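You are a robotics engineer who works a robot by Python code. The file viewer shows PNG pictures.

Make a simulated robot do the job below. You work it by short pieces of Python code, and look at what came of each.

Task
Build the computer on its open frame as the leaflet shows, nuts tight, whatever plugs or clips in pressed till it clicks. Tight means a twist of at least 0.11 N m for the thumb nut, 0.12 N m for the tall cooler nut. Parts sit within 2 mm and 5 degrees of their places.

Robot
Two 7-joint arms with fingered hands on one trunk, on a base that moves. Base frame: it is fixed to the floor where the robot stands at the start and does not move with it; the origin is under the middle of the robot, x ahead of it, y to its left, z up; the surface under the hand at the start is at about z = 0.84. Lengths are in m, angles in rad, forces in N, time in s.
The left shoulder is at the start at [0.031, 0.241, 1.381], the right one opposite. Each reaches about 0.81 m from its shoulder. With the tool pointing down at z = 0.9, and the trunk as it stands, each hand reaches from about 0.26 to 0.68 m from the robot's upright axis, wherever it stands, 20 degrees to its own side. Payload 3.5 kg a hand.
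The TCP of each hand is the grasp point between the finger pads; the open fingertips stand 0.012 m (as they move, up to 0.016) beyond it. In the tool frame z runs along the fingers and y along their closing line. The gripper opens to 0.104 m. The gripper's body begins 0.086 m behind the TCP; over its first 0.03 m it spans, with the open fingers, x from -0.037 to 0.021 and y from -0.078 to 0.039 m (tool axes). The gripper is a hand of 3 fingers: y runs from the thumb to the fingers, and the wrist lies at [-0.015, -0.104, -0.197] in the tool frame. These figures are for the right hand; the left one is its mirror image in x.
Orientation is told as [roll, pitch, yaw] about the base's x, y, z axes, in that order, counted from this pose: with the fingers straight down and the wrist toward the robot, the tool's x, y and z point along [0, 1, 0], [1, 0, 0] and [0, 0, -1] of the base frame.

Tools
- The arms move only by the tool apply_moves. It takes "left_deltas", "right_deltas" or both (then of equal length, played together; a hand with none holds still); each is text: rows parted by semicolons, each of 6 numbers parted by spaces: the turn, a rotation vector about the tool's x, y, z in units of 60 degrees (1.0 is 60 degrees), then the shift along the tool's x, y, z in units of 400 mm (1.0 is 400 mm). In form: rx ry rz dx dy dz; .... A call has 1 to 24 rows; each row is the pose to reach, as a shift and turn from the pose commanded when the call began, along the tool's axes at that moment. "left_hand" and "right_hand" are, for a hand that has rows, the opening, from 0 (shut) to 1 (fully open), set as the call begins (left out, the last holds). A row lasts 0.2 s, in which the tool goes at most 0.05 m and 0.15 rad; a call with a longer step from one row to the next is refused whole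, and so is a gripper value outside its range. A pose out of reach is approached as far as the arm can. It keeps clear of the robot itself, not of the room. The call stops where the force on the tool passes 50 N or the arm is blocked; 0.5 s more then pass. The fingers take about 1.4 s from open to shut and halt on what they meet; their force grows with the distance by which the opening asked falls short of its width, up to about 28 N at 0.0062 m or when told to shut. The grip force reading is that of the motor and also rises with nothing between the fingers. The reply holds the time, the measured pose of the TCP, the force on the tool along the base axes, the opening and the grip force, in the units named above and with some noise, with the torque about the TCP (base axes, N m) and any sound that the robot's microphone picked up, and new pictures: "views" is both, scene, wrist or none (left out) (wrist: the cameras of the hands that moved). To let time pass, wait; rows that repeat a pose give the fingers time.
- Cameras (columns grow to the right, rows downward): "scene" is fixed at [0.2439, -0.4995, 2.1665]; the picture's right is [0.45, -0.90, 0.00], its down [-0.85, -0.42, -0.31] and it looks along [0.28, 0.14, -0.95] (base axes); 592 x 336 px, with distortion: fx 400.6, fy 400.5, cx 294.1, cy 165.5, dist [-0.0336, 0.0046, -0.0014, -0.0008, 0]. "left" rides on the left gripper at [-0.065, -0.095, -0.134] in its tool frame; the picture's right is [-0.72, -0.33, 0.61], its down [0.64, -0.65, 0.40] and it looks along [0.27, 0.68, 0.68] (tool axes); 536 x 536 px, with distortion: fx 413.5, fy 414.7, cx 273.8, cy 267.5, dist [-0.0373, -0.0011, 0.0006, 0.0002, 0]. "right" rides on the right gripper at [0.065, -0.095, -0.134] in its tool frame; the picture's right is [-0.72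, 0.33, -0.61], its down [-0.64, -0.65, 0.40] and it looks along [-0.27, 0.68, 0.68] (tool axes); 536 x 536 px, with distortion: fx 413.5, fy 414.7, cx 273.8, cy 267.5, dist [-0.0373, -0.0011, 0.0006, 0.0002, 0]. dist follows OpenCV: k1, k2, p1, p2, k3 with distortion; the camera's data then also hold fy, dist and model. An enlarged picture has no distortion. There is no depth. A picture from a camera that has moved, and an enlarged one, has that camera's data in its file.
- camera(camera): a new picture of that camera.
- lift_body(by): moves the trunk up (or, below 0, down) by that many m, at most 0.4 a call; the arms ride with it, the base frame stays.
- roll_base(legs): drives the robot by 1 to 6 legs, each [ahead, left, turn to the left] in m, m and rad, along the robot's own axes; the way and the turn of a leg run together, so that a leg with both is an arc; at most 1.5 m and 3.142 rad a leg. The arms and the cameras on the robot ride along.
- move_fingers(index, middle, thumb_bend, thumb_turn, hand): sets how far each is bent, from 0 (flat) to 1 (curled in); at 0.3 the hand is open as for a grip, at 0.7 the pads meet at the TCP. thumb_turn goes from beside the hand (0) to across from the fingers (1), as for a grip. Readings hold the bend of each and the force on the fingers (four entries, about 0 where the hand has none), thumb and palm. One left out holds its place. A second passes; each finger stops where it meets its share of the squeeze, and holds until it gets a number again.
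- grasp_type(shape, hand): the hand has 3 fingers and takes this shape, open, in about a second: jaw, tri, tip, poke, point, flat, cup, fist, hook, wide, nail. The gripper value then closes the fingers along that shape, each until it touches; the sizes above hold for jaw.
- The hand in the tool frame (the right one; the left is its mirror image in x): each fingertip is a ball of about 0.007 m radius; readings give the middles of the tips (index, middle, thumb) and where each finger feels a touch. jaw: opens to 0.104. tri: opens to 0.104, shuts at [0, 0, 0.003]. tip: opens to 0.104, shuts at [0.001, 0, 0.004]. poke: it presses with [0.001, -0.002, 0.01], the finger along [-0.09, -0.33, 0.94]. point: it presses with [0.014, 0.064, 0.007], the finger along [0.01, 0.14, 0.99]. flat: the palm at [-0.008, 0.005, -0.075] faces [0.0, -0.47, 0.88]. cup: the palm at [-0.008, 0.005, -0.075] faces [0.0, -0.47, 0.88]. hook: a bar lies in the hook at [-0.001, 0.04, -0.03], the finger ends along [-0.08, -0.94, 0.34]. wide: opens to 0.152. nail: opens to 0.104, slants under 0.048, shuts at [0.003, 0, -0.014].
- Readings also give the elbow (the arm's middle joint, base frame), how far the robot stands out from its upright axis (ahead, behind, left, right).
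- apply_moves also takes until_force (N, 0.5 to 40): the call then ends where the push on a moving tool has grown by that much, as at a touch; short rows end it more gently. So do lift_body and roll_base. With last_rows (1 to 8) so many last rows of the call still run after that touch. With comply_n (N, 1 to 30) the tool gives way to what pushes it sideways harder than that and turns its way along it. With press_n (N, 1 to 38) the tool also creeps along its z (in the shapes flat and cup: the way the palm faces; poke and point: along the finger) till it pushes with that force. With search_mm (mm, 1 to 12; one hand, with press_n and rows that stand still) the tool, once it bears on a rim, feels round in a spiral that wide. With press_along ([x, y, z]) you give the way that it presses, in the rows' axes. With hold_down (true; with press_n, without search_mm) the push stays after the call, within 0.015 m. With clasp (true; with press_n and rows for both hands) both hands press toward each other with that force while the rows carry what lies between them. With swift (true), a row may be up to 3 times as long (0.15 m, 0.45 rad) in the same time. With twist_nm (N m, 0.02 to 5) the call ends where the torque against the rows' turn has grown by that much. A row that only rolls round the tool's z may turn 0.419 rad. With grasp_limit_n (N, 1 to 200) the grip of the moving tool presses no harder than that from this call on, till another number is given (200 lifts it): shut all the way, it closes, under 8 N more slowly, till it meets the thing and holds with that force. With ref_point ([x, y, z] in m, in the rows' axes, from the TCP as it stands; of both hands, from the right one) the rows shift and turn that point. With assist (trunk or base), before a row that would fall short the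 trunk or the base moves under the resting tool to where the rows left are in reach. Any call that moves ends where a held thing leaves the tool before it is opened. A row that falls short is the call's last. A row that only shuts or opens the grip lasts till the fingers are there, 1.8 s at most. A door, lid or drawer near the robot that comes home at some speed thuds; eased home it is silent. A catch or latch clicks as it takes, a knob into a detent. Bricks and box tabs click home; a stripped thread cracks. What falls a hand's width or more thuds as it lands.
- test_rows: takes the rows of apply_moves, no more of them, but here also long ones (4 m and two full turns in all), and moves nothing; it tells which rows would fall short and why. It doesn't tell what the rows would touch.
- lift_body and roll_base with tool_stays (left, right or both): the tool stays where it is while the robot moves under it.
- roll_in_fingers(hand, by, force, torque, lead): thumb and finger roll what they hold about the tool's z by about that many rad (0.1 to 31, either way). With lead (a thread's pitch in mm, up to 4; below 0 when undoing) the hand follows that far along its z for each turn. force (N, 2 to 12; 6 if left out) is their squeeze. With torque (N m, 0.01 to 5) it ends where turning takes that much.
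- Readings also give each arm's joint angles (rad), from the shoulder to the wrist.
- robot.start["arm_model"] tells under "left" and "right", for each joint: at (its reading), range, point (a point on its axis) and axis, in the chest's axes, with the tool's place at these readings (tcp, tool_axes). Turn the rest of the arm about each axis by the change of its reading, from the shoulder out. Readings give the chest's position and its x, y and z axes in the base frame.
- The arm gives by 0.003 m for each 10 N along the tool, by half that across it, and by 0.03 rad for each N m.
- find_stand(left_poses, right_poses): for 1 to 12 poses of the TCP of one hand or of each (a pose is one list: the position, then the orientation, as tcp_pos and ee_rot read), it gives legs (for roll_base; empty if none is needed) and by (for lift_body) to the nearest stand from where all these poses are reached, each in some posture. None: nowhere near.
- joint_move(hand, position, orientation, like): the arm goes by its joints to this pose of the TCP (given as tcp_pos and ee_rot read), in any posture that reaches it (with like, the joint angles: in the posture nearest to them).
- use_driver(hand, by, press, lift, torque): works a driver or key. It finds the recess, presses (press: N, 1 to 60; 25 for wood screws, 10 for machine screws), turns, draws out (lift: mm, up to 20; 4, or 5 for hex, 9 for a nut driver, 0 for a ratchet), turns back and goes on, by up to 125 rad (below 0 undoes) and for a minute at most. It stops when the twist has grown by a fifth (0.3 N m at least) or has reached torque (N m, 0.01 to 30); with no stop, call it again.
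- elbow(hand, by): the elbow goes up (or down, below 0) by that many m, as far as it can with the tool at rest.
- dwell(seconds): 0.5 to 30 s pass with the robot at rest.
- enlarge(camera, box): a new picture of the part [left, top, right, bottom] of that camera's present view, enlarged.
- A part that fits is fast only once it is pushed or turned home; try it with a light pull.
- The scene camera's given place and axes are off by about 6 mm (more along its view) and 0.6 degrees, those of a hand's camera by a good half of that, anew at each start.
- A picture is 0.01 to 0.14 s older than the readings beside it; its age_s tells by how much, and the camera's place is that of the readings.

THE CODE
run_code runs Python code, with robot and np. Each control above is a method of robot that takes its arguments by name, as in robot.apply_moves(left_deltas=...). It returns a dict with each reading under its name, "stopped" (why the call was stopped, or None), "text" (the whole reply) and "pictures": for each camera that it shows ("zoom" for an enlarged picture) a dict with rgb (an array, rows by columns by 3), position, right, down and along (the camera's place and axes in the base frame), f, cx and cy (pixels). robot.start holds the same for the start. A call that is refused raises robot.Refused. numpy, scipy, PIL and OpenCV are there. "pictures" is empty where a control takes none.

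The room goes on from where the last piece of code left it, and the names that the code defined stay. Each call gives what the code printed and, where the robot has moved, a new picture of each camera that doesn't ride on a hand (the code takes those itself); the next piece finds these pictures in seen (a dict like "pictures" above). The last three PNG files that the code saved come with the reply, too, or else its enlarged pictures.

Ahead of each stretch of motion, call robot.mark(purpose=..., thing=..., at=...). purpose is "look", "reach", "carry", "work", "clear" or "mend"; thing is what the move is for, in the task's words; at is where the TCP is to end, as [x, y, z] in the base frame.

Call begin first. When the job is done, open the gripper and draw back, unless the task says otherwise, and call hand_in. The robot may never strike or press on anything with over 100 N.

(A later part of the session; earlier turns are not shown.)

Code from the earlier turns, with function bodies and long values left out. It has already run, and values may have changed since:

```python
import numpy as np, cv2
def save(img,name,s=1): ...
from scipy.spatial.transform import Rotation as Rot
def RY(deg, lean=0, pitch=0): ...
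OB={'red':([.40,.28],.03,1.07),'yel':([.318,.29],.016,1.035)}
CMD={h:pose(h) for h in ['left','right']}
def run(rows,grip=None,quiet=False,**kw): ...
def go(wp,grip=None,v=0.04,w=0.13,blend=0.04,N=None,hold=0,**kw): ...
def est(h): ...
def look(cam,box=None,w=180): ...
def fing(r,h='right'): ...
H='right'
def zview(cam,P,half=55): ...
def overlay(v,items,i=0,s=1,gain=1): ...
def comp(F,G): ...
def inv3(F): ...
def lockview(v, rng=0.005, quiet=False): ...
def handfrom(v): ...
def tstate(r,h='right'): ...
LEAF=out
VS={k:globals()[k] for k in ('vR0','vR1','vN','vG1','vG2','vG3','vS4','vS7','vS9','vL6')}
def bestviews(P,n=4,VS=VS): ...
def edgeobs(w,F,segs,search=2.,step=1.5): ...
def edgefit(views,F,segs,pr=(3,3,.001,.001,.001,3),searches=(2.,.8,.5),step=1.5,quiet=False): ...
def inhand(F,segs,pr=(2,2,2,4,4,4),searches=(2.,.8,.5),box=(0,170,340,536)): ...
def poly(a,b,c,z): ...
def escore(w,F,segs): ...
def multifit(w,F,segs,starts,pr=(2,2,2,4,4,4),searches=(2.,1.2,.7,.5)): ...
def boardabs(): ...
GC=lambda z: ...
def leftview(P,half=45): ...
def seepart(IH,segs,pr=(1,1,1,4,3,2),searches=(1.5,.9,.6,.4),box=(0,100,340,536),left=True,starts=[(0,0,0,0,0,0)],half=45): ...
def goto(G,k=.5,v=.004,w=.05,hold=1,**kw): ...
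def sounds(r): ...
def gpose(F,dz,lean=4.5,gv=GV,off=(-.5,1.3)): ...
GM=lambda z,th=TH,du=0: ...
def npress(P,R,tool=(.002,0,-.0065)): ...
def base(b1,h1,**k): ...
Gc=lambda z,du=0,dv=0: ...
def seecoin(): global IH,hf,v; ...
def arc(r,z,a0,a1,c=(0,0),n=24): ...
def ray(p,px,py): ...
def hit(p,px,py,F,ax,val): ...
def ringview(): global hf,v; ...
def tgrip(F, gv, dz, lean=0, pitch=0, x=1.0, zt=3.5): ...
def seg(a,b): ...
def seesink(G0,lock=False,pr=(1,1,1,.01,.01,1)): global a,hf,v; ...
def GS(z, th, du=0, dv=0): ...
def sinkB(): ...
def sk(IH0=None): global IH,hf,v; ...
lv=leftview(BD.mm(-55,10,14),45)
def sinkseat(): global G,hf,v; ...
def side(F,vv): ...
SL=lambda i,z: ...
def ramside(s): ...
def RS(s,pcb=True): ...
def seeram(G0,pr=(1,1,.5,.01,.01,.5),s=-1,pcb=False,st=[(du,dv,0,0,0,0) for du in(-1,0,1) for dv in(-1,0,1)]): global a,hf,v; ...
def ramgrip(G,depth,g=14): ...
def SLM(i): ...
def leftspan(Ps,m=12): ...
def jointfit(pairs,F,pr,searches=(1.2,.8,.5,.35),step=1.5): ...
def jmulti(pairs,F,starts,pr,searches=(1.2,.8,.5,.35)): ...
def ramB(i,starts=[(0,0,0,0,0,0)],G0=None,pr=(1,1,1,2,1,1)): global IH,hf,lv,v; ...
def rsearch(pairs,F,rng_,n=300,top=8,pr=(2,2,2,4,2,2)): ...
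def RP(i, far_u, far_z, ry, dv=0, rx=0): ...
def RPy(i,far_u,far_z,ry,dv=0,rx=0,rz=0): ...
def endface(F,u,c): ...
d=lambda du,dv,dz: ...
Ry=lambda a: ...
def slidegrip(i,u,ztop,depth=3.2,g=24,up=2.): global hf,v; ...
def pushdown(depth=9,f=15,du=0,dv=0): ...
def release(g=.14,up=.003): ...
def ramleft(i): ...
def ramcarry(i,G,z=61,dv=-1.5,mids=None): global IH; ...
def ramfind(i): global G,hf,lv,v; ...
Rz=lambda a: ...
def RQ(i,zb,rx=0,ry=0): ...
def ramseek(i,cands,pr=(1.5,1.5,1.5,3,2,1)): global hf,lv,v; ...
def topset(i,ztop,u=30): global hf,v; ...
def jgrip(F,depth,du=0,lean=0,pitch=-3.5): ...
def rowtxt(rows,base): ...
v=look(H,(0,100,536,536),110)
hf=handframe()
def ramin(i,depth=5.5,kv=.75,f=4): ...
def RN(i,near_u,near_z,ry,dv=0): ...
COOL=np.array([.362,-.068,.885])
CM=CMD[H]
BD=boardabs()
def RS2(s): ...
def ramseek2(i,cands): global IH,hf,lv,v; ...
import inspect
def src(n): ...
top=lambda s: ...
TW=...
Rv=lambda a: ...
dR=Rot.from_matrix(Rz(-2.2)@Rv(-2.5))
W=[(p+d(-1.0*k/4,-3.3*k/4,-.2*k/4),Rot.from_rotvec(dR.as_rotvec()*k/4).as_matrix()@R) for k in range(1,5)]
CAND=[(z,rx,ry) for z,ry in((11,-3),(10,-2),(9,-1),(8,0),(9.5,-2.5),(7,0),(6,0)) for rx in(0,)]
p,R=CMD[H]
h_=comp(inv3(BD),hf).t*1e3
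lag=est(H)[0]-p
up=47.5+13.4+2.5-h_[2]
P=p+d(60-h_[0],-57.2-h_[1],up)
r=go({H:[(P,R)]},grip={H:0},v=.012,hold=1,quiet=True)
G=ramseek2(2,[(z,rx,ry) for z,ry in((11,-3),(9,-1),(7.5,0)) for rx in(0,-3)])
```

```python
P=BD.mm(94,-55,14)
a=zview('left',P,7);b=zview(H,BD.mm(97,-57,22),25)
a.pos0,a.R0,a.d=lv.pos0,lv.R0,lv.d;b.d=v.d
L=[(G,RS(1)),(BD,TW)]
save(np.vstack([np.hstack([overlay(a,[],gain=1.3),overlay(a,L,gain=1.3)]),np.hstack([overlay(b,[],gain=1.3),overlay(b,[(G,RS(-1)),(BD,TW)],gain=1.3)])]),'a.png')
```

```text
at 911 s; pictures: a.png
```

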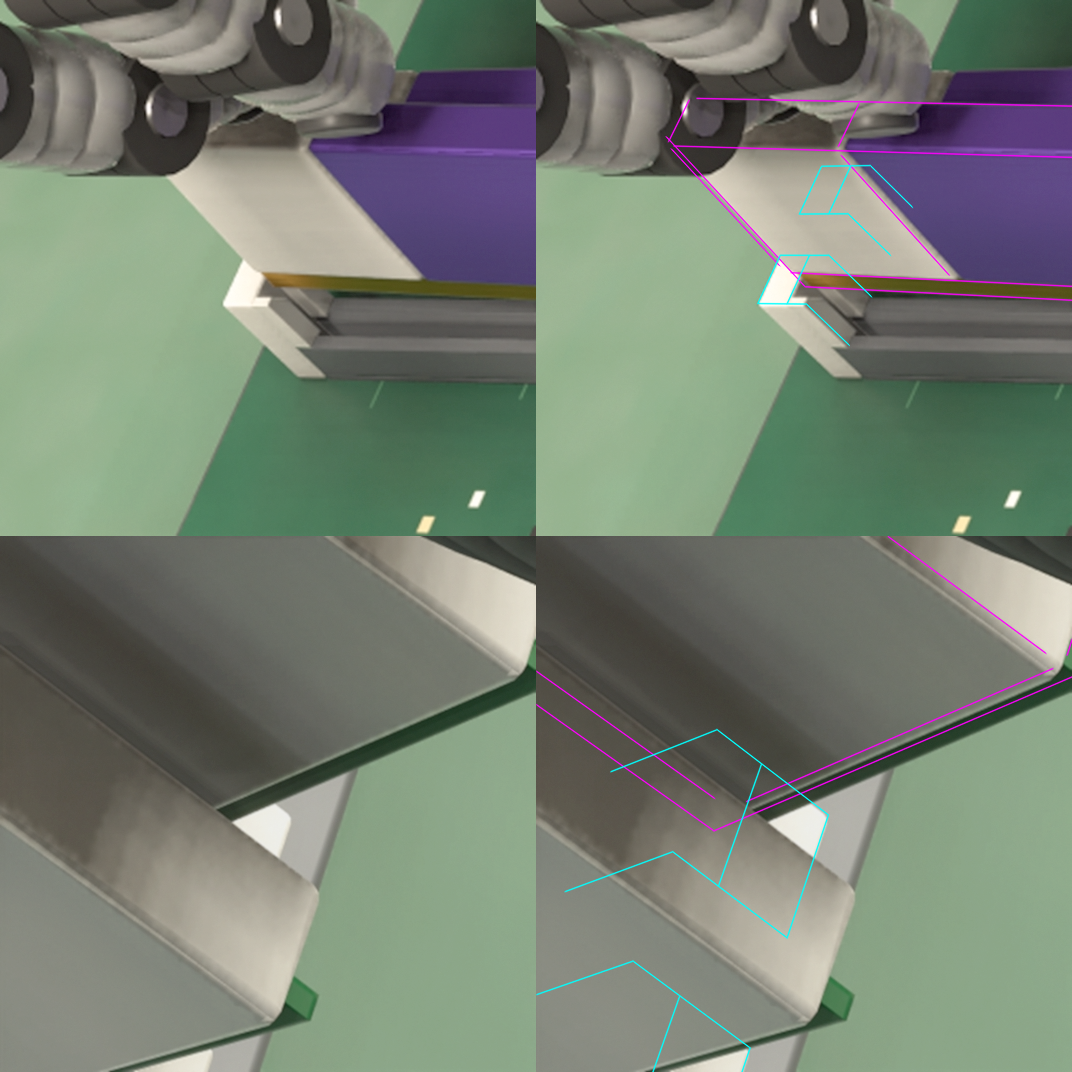

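```python
robot.mark(purpose='work',thing='fourth memory stick',at=[float(x) for x in BD.mm(60,-58,53)])
p,R=CMD[H]
W=[(p+d(0.15*max(0,k-3),0.1*k,-1.5*k),R) for k in range(1,8)]
r=run({H:W+[W[-1]]},until_force=7,quiet=True);tstate(r)
G=ramseek2(2,[(z,rx,ry) for z,ry in((11,-3),(9,-1.5),(7.5,0),(6,1)) for rx in(0,-3)])
```

```text
t 912.8 None yaw 103.0 T [-0.02, -0.04, 0.02] F [0.8, -0.6, 1.4] w 0.0 [0.1, 0.1, 0.0, 0.1, 0.0, 0.0] [] {}
 lock right n 10 / 10 med 0.020 board off [ 1.3  0.5 -0.3] -0.07
418 F3 t=[ 29.64 -55.63  41.36] rpy=[ 1.44 -0.09 -0.17] [[-37.0, 0.4, 7.9], [96.4, 0.0, 8.1]]
418 F3 t=[ 29.64 -55.56  41.54] rpy=[ 1.51 -0.31 -0.06] [[-36.8, 0.4, 7.8], [96.5, 0.3, 8.5]]
362 F3 t=[ 29.44 -54.6   42.77] rpy=[ 1.18 -0.54  0.07] [[-36.9, 1.0, 8.7], [96.4, 1.2, 10.0]]
 in hand F3 t=[  0.75  30.39 -11.65] rpy=[ -2.75  -0.12 -90.37]  hand F3 t=[ 60.04 -57.12  52.93] rpy=[ 0.01 -4.19 90.2 ]
at 913 s; pictures: scene, a.png
```

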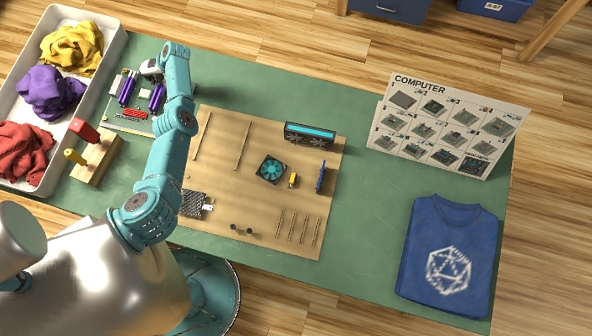

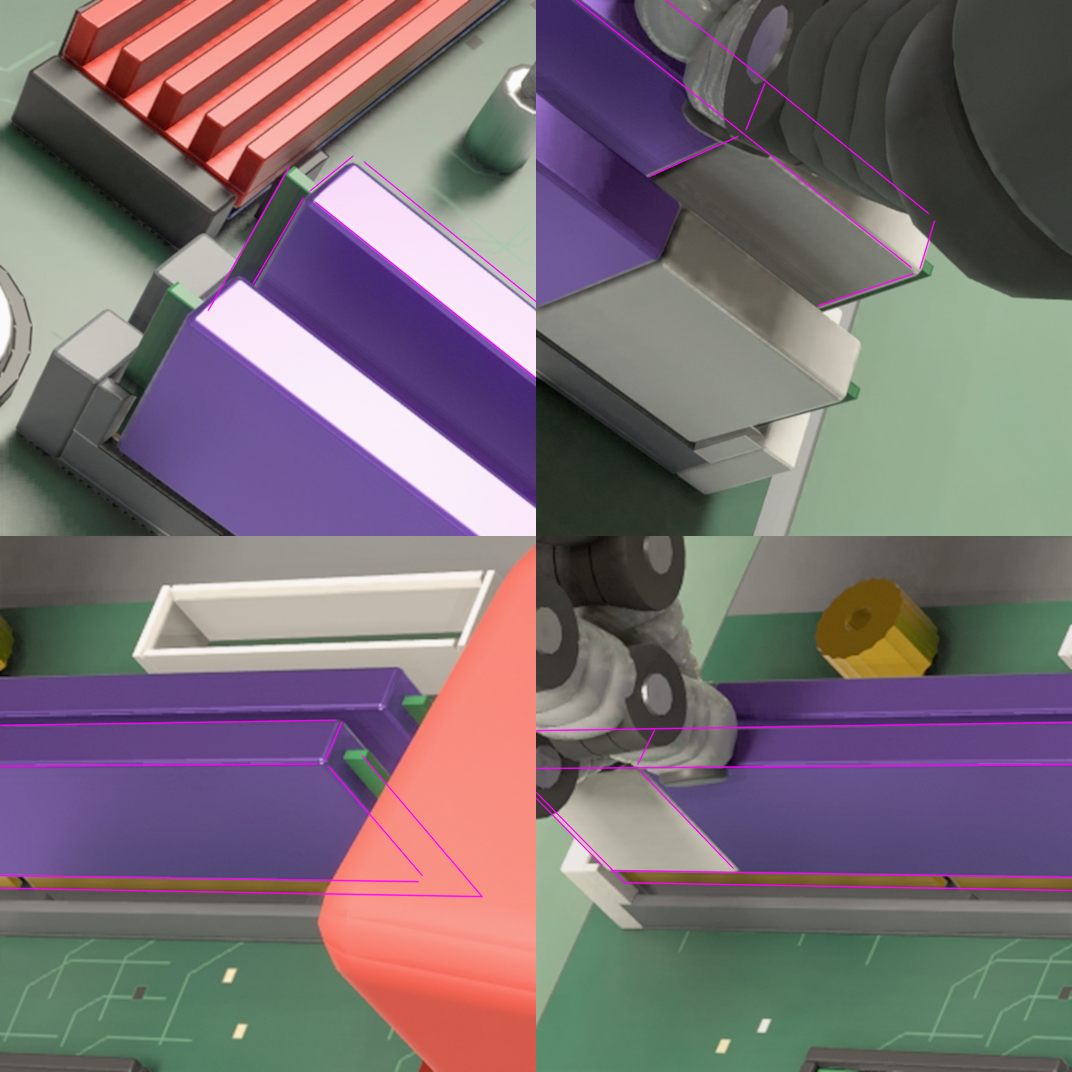

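```python
p,R=CMD[H]
P=p+d(-31.5,-1.2,2.5)
r=go({H:[(p+d(-3,-.3,2.5),R),(P,R)]},v=.014,blend=.004,hold=1,quiet=True);tstate(r)
v=lockview(look(H,(0,0,536,536),130));hf=handfrom(v);h_=comp(inv3(BD),hf).t*1e3;print(h_)
if abs(h_[1]+58)<1.2:
    p,R=CMD[H];W=[(p+d(0,(-58-h_[1])*min(1,k/2)-.08*k,-1.8*k),R) for k in range(1,9)]
    r=run({H:W+[W[-1]]},until_force=14,quiet=True);tstate(r)
G=ramseek2(2,[(z,0,ry) for z,ry in((7,0),(4,1.5),(4,-1.5),(.7,0),(3,0))])
```

```text
t 914.3 None yaw 103.0 T [0.0, 0.03, -0.04] F [-0.4, 0.8, 0.3] w 0.0 [0.0, 0.1, 0.0, 0.0, 0.0, 0.0] [] {}
 lock right n 2 / 2 med 0.031 board off [ 0.9  0.3 -0.8] -0.05
[ 28.6811 -59.0658  55.648 ]
  t 918.0 stopped in row 9 (right hand): the force on the tool changed by as much as was asked; the commanded pose now lies on the row's line, as far along as the tool got yaw 102.8 T [-0.01, -0.01, 0.01] F [0.4, -1.7, 2.1] w 0.0 [0.0, 0.0, 0.0, 0.0, 0.0, 0.1] [] {}
 lock right n 3 / 3 med 0.049 board off [-0.2  1.4 -0.7] -0.07
334 F3 t=[ 29.86 -54.38  34.5 ] rpy=[-1.19 -0.12  0.08] [[-36.7, -0.2, 1.0], [96.6, 0.0, 1.3]]
284 F3 t=[ 30.27 -55.76  37.42] rpy=[ 1.3   1.23 -0.83] [[-37.1, 1.0, 5.5], [96.2, -1.0, 2.6]]
274 F3 t=[ 29.96 -53.49  40.57] rpy=[-2.57 -0.26  0.11] [[-36.6, -0.1, 6.9], [96.8, 0.1, 7.5]]
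 in hand F3 t=[  0.97   1.51 -16.59] rpy=[ -6.13   0.23 -89.95]  hand F3 t=[ 31.27 -56.77  50.96] rpy=[-0.35 -4.94 90.04]
at 918 s; pictures: scene, a.png
```

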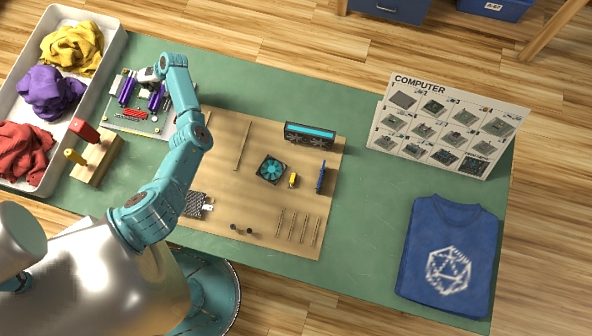

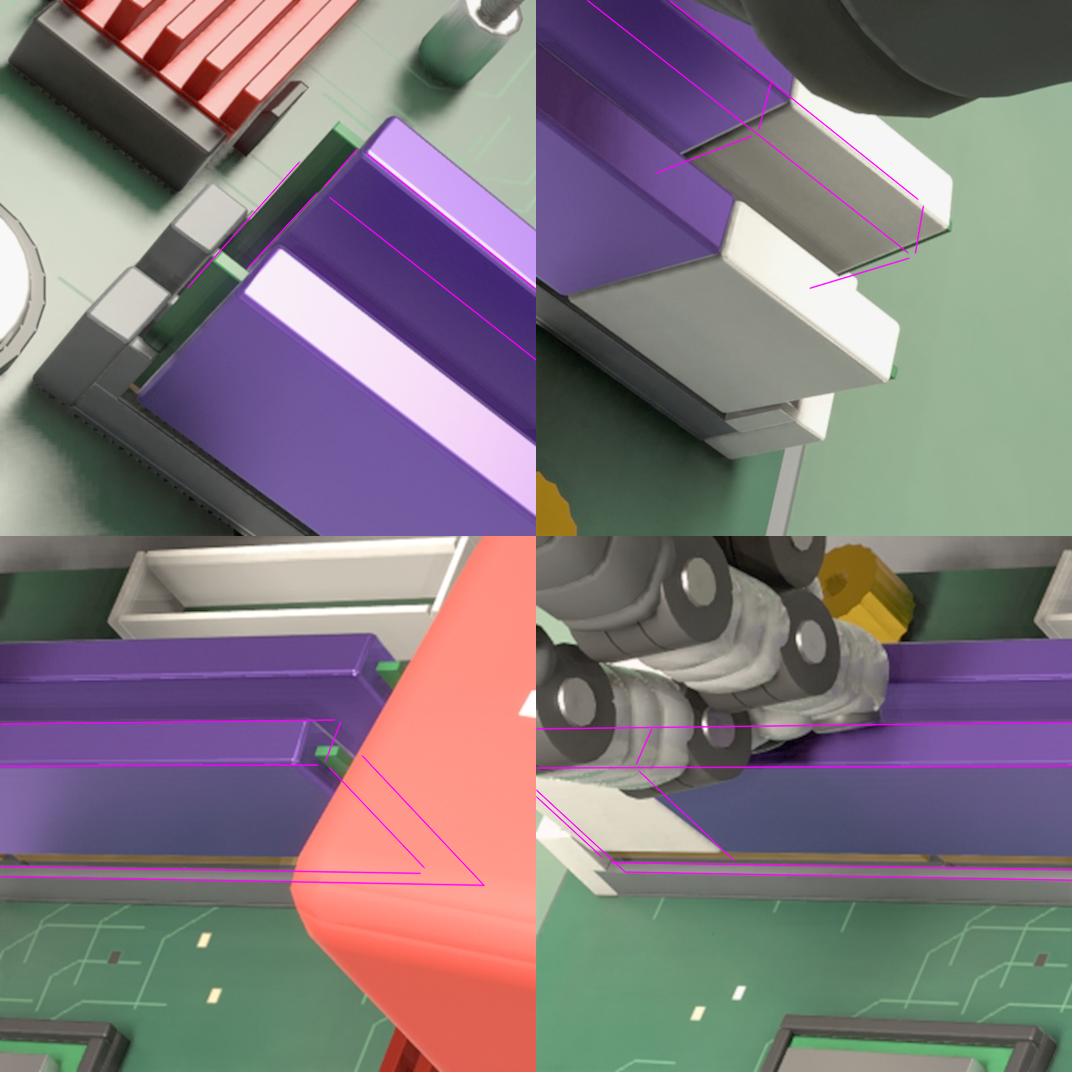

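```python
G=ramseek2(2,[(z,rx,0) for z in(7,6,5) for rx in(-5,-7,-9)]);fing(r)
```

```text
lock right n 3 / 3 med 0.048 board off [-0.2  1.4 -0.7] -0.07
446 F3 t=[ 29.92 -51.78  38.48] rpy=[-5.76 -0.21  0.01] [[-36.6, -0.1, 5.0], [96.7, -0.1, 5.5]]
385 F3 t=[ 30.11 -51.63  38.66] rpy=[-5.86  0.16 -0.19] [[-36.7, 0.2, 5.6], [96.7, -0.3, 5.3]]
384 F3 t=[ 30.12 -51.63  38.66] rpy=[-5.88  0.16 -0.19] [[-36.7, 0.2, 5.6], [96.7, -0.3, 5.2]]
 in hand F3 t=[  3.9    1.43 -12.86] rpy=[-10.7    0.14 -90.01]  hand F3 t=[ 31.27 -56.77  50.96] rpy=[-0.35 -4.95 90.04]
    [0.72, 0.71, 0.72, 1.0] [[0.0066, -0.0012, 0.003], [-0.0079, 0.0019, 0.0029], [-0.0007, 0.0016, -0.0001]] [0.0, 0.0, 0.0, 0.0, 0.0, 0.1] None
at 918 s; pictures: a.png
```

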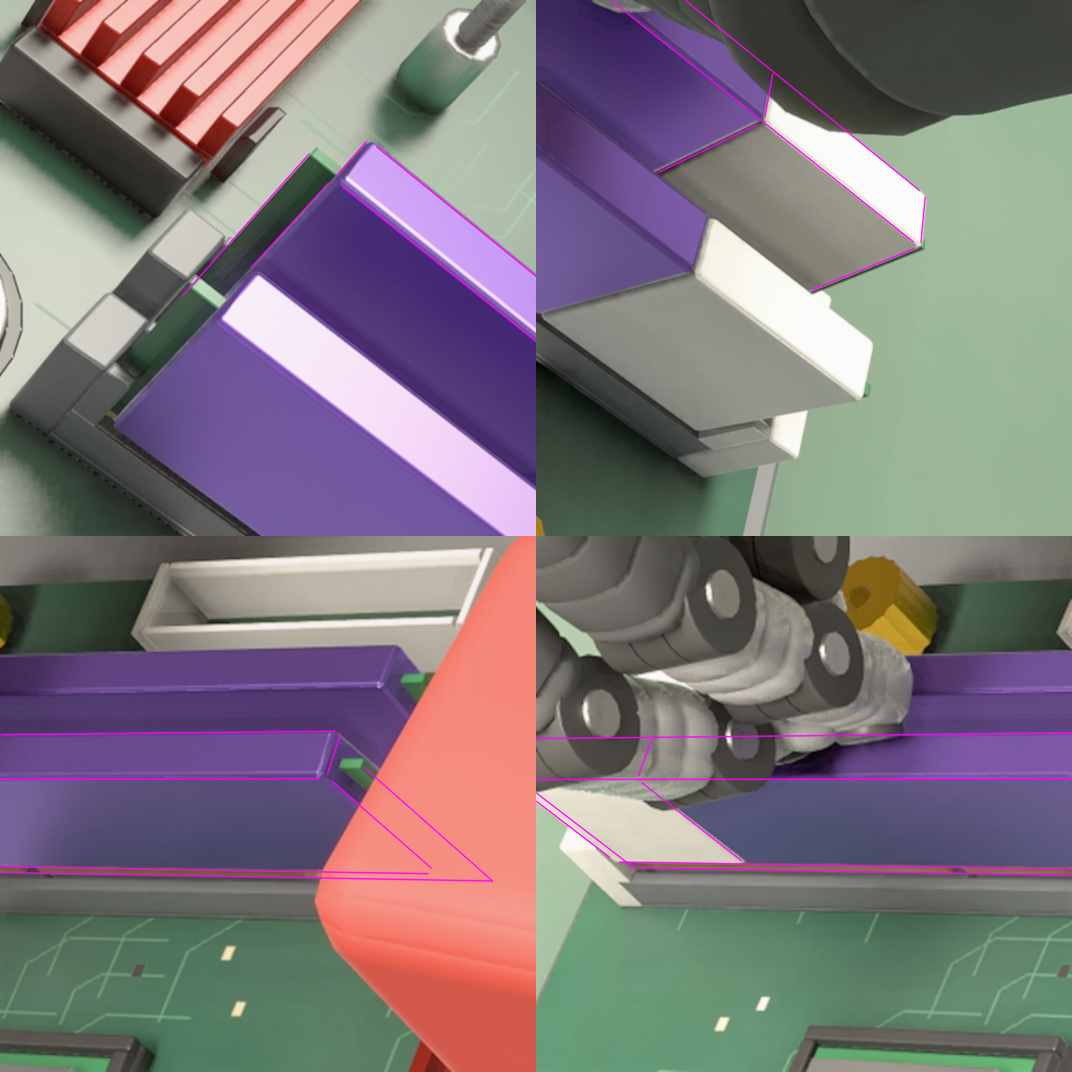

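```python
p,R=CMD[H];print((est(H)[0]-p)*1e3)
r=run({H:[(p+d(-.5,1,2),R),(p+d(-1.5,3.8,2),R),(p+d(-1.5,3.8,1),R)]},quiet=True);tstate(r)
p,R=CMD[H]
r=run({H:[(p+d(0,0,-1.*k),R) for k in range(1,6)]},until_force=4,quiet=True);tstate(r);fing(r)
G=ramseek2(2,[(5,rx,0) for rx in(-2,-4,-6)])
```

```text
[-0.1249  0.1612 -0.1838]
  t 919.1 None yaw 103.0 T [-0.05, 0.0, 0.02] F [-1.0, -0.3, -0.8] w 0.0 [0.0, 0.1, 0.1, 0.1, 0.1, 0.0] [] {}
  t 920.6 stopped in row 4 (right hand): the force on the tool changed by as much as was asked; the commanded pose now lies on the row's line, as far along as the tool got yaw 102.8 T [0.01, 0.0, -0.02] F [-0.2, 0.5, 1.8] w 0.0 [0.1, 0.0, 0.0, 0.0, 0.0, 0.0] [] {}
    [0.72, 0.71, 0.71, 1.0] [[0.0056, -0.003, 0.0014], [-0.0116, 0.0031, 0.0037], [-0.002, 0.0044, -0.001]] [0.1, 0.0, 0.0, 0.0, 0.0, 0.0] None
 lock right n 3 / 3 med 0.040 board off [ 0.7  0.9 -0.5] -0.07
418 F3 t=[ 30.   -52.05  38.68] rpy=[-4.26 -0.16  0.01] [[-36.6, 0.5, 5.2], [96.8, 0.5, 5.6]]
418 F3 t=[ 30.   -52.07  38.73] rpy=[-4.19 -0.14  0.  ] [[-36.6, 0.5, 5.3], [96.7, 0.5, 5.6]]
390 F3 t=[ 29.91 -52.31  39.06] rpy=[-3.65 -0.46 -0.26] [[-36.5, 0.9, 5.2], [96.8, 0.3, 6.3]]
 in hand F3 t=[ -0.19  -0.25 -12.67] rpy=[ -9.09   0.14 -90.05]  hand F3 t=[ 29.68 -52.93  51.32] rpy=[-0.3  -4.83 90.07]
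at 922 s; pictures: scene, a.png
```

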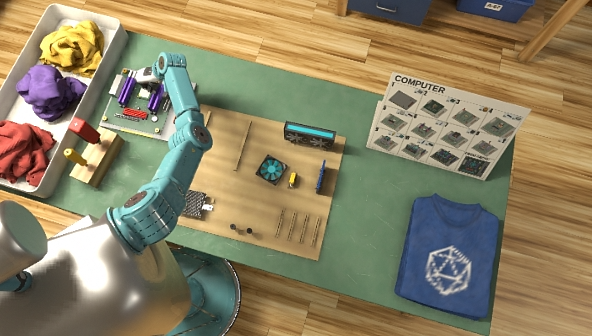

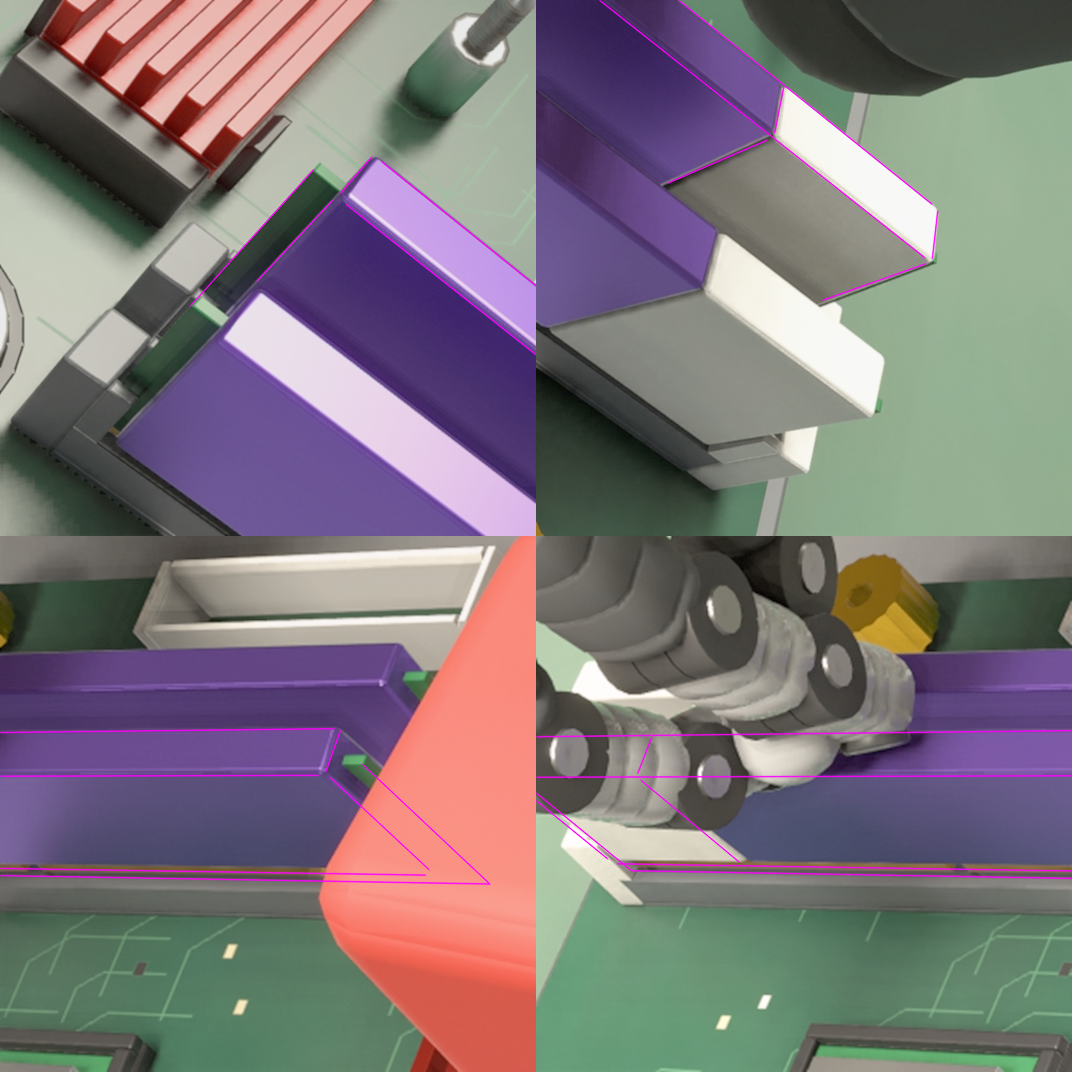

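```python
p,R=CMD[H]
r=run({H:[(p+d(0,-1.15*k,-.25*k-.4),R) for k in range(1,4)]},quiet=True);tstate(r)
G=ramseek2(2,[(z,rx,0) for rx in(0,-2,-4) for z in (5,3)])
```

```text
t 922.7 None yaw 102.8 T [0.01, -0.01, 0.02] F [-1.4, 0.1, 2.8] w 0.0 [0.0, 0.0, 0.0, 0.0, 0.0, 0.0] [] {}
 lock right n 3 / 3 med 0.054 board off [ 1.5  2.2 -0. ] -0.04
394 F3 t=[ 30.03 -53.16  39.  ] rpy=[-2.48 -0.41 -0.16] [[-36.4, 0.6, 5.2], [96.9, 0.2, 6.1]]
388 F3 t=[ 30.08 -53.    38.8 ] rpy=[-2.5  -0.14  0.04] [[-36.5, 0.5, 5.3], [96.8, 0.6, 5.6]]
317 F3 t=[ 30.08 -51.97  37.42] rpy=[-3.31 -0.2   0.05] [[-36.5, 1.0, 3.8], [96.9, 1.2, 4.3]]
 in hand F3 t=[  0.36  -0.68 -11.84] rpy=[ -7.47  -0.14 -90.28]  hand F3 t=[ 29.29 -54.55  50.76] rpy=[-0.3  -4.98 90.15]
at 923 s; pictures: scene, a.png
```

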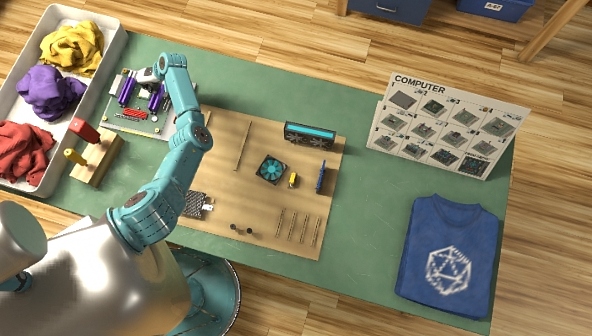

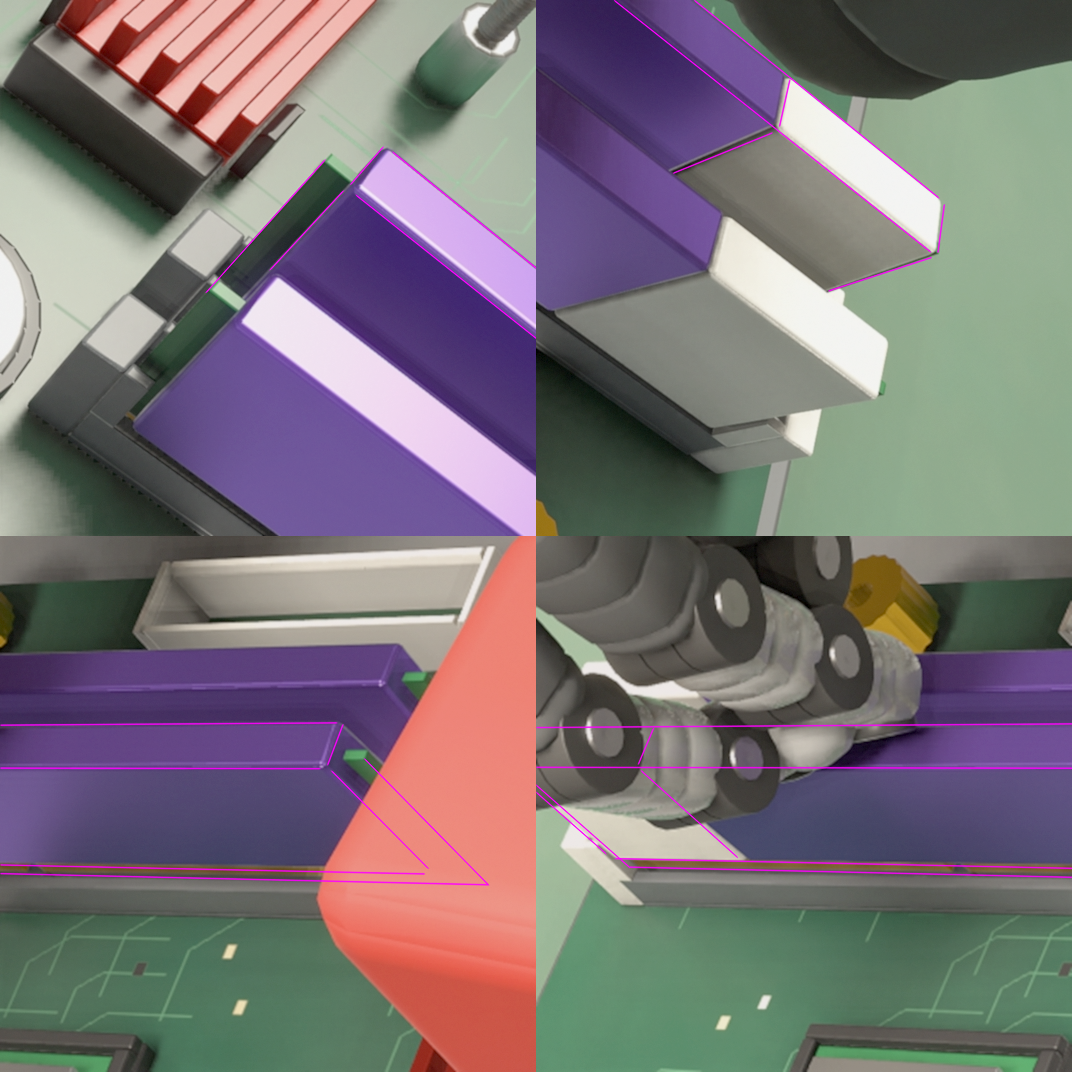

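```python
p,R=CMD[H]
W=[(p+d(0,-1.2*min(1,k/2)-.05*k,-1.5*k),R) for k in range(1,9)]
r=run({H:W+[W[-1]]},until_force=14,quiet=True);tstate(r);print(r['text'][:600])
G=ramseek2(2,[(z,rx,0) for rx in(0,-3) for z in (5,3,.7)])
```

```text
t 924.7 None yaw 102.9 T [0.02, -0.08, 0.0] F [-1.9, -1.1, 12.8] w 0.0 [0.0, 0.0, 0.0, 0.0, 0.0, 0.0] [] {'heard': 'snap'}
time: 924.7
left_tcp_pos: [0.2833, 0.4396, 1.241]
left_ee_rot: [-0.003, -0.246, -0.47]
left_wrist_force: [0.7, -0.1, 0.7]
left_ft_torque: [-0.01, -0.03, 0.02]
left_gripper_width: 0.097
left_finger_force: 0.0
left_shape: jaw
left_bend: [0.33, 0.32, 0.34, 0.98]
left_finger forces: [0.0, 0.0, 0.0, 0.0, 0.0, 0.0]
left_fingertips: [[-0.0063, 0.0536, 0.0034], [0.0105, 0.0567, 0.0032], [-0.0005, -0.0557, 0.0031]]
left_joint angles: [1.431, 0.129, -0.552, 0.932, 1.464, -1.621, -0.846]
left_elbow: [-0.0311, 0.3605, 1.2744]
right_tcp_pos: [0.6534, 0.2392, 0.9084]
right_ee_rot: [-0.009, -0.091, 1.796]
ri
 lock right n 5 / 5 med 0.015 board off [ 0.1  0.2 -0.4] -0.02
420 F3 t=[ 30.35 -55.14  34.55] rpy=[0.78 0.56 0.1 ] [[-36.6, 0.2, 1.8], [96.7, 0.4, 0.5]]
287 F3 t=[ 30.25 -54.01  33.64] rpy=[-2.01  0.39 -0.32] [[-36.7, 0.2, 0.7], [96.7, -0.6, -0.2]]
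269 F3 t=[ 30.4  -53.83  36.52] rpy=[-2.83  0.77  0.  ] [[-36.7, -0.5, 4.1], [96.6, -0.5, 2.3]]
 in hand F3 t=[  0.41  -0.01 -11.68] rpy=[ -4.33   1.18 -90.04]  hand F3 t=[ 30.22 -56.6   46.15] rpy=[-0.62 -5.11 90.09]
at 925 s; pictures: scene, a.png
```

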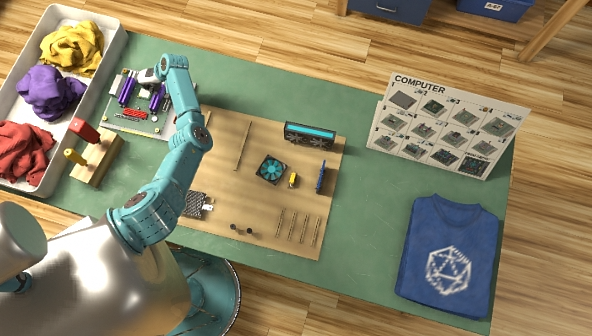

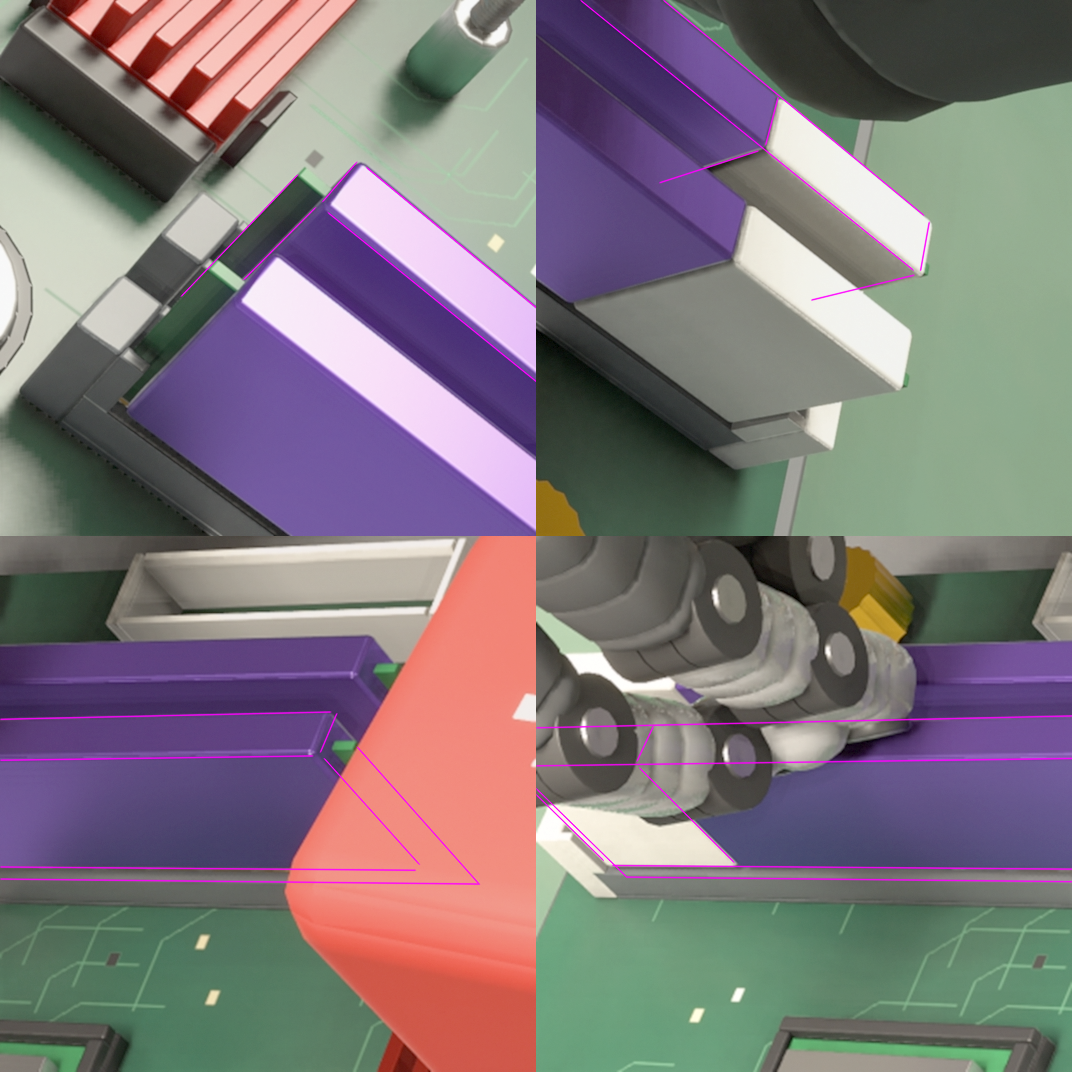

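```python
p,R=CMD[H];lag=est(H)[0]-p;print(lag*1e3)
r=run({H:[(p+d(0,0,4),R),(p+d(-6,0,8),R)]},quiet=True);tstate(r)
G=ramseek2(2,[(z,0,ry) for ry in(0,.5) for z in (1.2,.7)])
G3=ramseek2(3,[(z,0,ry) for ry in(0,.5) for z in (1.2,.7)])
```

```text
[0.2629 2.2501 8.4838]
  t 925.7 None yaw 102.8 T [0.0, 0.0, 0.0] F [-0.4, -0.1, 1.2] w 0.0 [0.0, 0.1, 0.0, 0.0, 0.0, 0.1] [] {}
 lock right n 4 / 4 med 0.027 board off [-0.6  1.7 -0.6] -0.09
415 F3 t=[ 30.12 -55.81  34.91] rpy=[1.21 0.57 0.06] [[-36.9, -0.2, 2.2], [96.5, -0.0, 0.9]]
414 F3 t=[ 30.13 -55.8   34.91] rpy=[1.2  0.58 0.05] [[-36.9, -0.2, 2.2], [96.5, -0.0, 0.9]]
374 F3 t=[ 30.26 -55.61  35.23] rpy=[ 1.27  0.91 -0.18] [[-36.9, 0.3, 2.9], [96.4, -0.1, 0.8]]
 in hand F3 t=[  1.81  -5.78 -11.93] rpy=[ -3.52   0.74 -90.06]  hand F3 t=[ 24.31 -58.6   46.63] rpy=[-0.18 -4.74 90.07]
 lock right n 4 / 4 med 0.027 board off [-0.6  1.7 -0.6] -0.09
282 F3 t=[ 30.01 -68.3   34.23] rpy=[-0.41  0.64 -0.09] [[-37.0, -0.4, 1.6], [96.3, -0.6, 0.1]]
273 F3 t=[ 29.97 -68.35  34.33] rpy=[-0.95  0.57 -0.06] [[-37.0, -0.8, 1.6], [96.3, -1.0, 0.3]]
248 F3 t=[ 29.91 -68.38  34.28] rpy=[-1.26  0.36  0.01] [[-37.0, -1.1, 1.3], [96.4, -1.1, 0.5]]
 in hand F3 t=[-10.7   -5.66 -11.57] rpy=[ -5.15   0.8  -90.21]  hand F3 t=[ 24.31 -58.59  46.62] rpy=[-0.18 -4.74 90.07]
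at 926 s; pictures: scene, a.png
```

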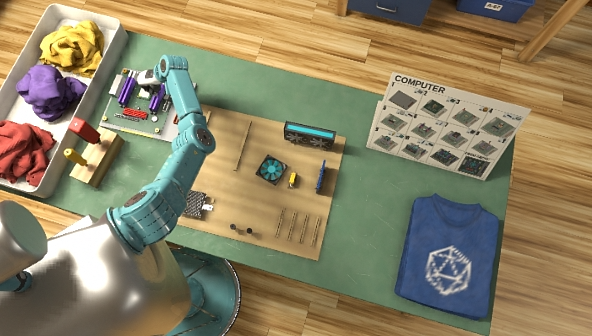

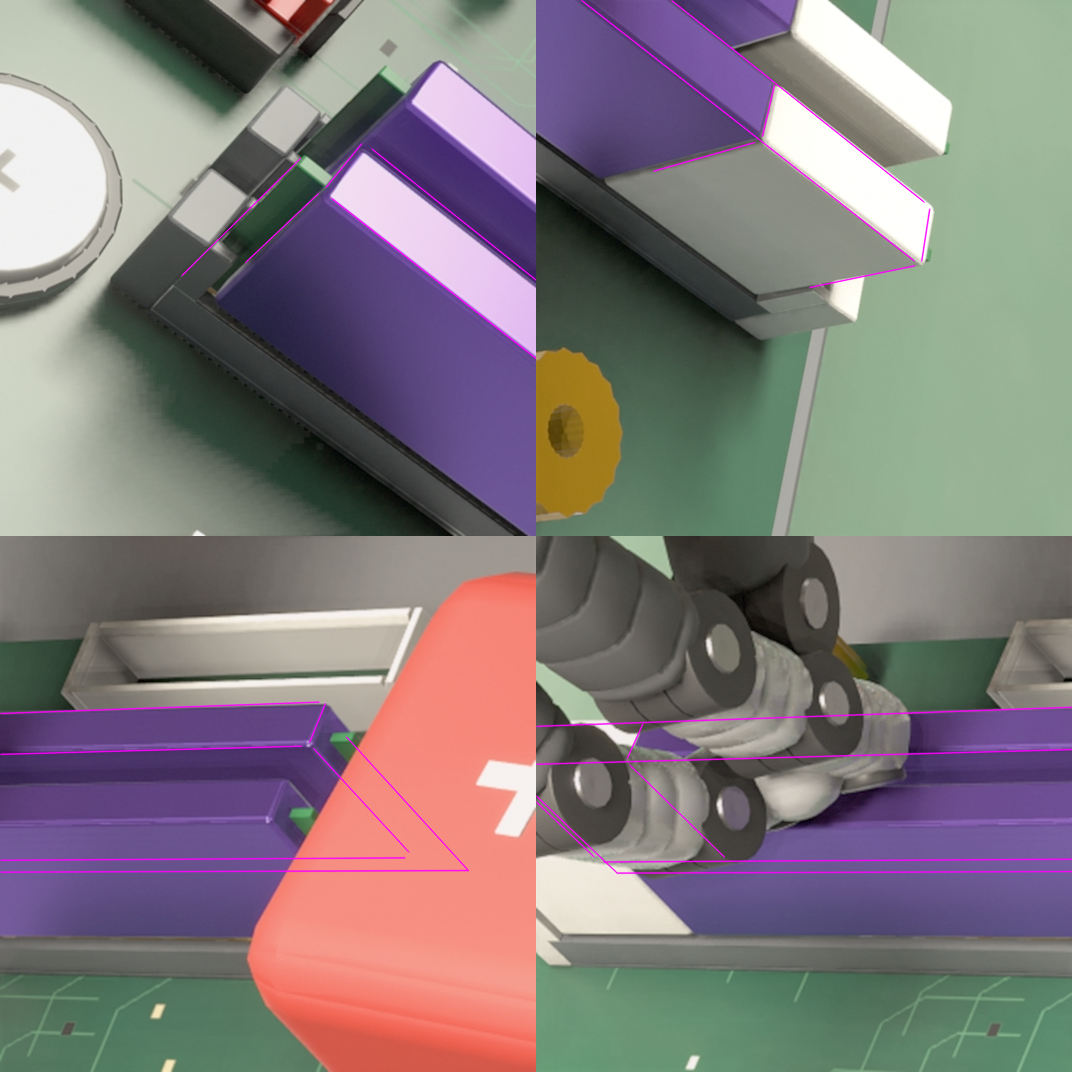

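```python
print(LEAF.shape)
h,w=LEAF.shape[:2]
save(LEAF,'a.png')
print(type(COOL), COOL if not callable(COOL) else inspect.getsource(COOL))
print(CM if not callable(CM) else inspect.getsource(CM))
print(list(VS.keys()))
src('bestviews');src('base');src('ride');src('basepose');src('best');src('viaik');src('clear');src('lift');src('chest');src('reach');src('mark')
print(OB)
```

```text
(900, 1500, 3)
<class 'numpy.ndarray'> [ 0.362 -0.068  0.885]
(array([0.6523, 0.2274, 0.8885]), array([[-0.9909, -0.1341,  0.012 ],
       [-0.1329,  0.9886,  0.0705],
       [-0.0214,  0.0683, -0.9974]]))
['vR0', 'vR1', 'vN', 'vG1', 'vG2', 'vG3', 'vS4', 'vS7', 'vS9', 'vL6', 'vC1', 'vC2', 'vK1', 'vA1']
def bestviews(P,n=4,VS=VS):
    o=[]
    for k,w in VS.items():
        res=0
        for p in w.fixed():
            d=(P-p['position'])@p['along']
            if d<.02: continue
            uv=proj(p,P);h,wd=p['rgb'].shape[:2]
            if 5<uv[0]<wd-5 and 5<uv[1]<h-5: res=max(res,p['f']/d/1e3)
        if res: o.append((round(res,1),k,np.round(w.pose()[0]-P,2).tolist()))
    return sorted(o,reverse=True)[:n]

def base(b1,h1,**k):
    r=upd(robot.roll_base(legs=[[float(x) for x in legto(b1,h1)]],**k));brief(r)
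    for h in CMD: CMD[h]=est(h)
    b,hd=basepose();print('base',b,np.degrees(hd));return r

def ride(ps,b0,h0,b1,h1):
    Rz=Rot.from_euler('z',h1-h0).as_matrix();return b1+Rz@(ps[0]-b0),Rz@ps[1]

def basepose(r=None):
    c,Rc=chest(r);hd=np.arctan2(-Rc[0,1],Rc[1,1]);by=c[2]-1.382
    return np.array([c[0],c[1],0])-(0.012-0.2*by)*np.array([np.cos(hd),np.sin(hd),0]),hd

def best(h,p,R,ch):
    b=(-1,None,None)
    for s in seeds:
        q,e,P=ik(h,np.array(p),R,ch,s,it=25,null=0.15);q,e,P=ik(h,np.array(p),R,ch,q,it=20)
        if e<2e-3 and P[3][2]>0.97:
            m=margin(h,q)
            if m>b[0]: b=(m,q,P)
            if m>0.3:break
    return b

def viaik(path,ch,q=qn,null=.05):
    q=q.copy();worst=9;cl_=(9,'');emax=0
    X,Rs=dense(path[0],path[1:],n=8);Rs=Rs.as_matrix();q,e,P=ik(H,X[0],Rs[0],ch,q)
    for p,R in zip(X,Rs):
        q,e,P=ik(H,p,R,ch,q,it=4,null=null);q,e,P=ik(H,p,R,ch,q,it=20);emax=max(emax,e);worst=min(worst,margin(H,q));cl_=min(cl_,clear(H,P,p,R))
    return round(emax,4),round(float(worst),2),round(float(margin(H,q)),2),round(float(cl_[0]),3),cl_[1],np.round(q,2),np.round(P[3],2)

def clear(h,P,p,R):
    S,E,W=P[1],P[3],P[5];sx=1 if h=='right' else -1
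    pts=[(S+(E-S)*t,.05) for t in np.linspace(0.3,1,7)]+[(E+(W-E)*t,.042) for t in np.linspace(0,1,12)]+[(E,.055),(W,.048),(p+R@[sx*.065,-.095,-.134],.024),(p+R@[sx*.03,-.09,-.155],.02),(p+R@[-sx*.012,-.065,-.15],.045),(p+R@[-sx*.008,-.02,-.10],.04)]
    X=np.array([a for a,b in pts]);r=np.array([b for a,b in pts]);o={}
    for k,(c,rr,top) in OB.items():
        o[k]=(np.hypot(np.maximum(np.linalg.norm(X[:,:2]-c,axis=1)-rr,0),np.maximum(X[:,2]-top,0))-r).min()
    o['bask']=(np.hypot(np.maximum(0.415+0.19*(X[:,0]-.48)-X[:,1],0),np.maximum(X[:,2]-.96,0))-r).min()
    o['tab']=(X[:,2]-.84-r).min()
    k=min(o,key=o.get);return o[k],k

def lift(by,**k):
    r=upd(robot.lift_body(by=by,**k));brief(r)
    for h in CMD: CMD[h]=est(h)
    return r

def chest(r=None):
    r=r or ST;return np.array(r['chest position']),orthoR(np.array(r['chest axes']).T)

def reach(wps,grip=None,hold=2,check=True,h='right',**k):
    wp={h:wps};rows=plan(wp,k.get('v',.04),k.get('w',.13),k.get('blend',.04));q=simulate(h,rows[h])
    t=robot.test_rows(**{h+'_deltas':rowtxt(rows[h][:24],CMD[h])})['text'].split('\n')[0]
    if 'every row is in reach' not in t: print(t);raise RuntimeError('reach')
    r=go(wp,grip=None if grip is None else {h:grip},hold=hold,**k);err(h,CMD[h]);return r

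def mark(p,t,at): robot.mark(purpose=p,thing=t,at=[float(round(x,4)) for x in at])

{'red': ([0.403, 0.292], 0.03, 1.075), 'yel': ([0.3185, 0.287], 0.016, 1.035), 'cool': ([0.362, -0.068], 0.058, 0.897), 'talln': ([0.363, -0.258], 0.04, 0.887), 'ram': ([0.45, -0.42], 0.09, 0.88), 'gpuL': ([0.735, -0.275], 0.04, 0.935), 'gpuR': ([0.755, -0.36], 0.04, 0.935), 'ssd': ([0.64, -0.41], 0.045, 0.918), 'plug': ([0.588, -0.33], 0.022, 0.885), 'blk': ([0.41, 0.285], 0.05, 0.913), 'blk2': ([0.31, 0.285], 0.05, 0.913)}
at 926 s; pictures: a.png
```

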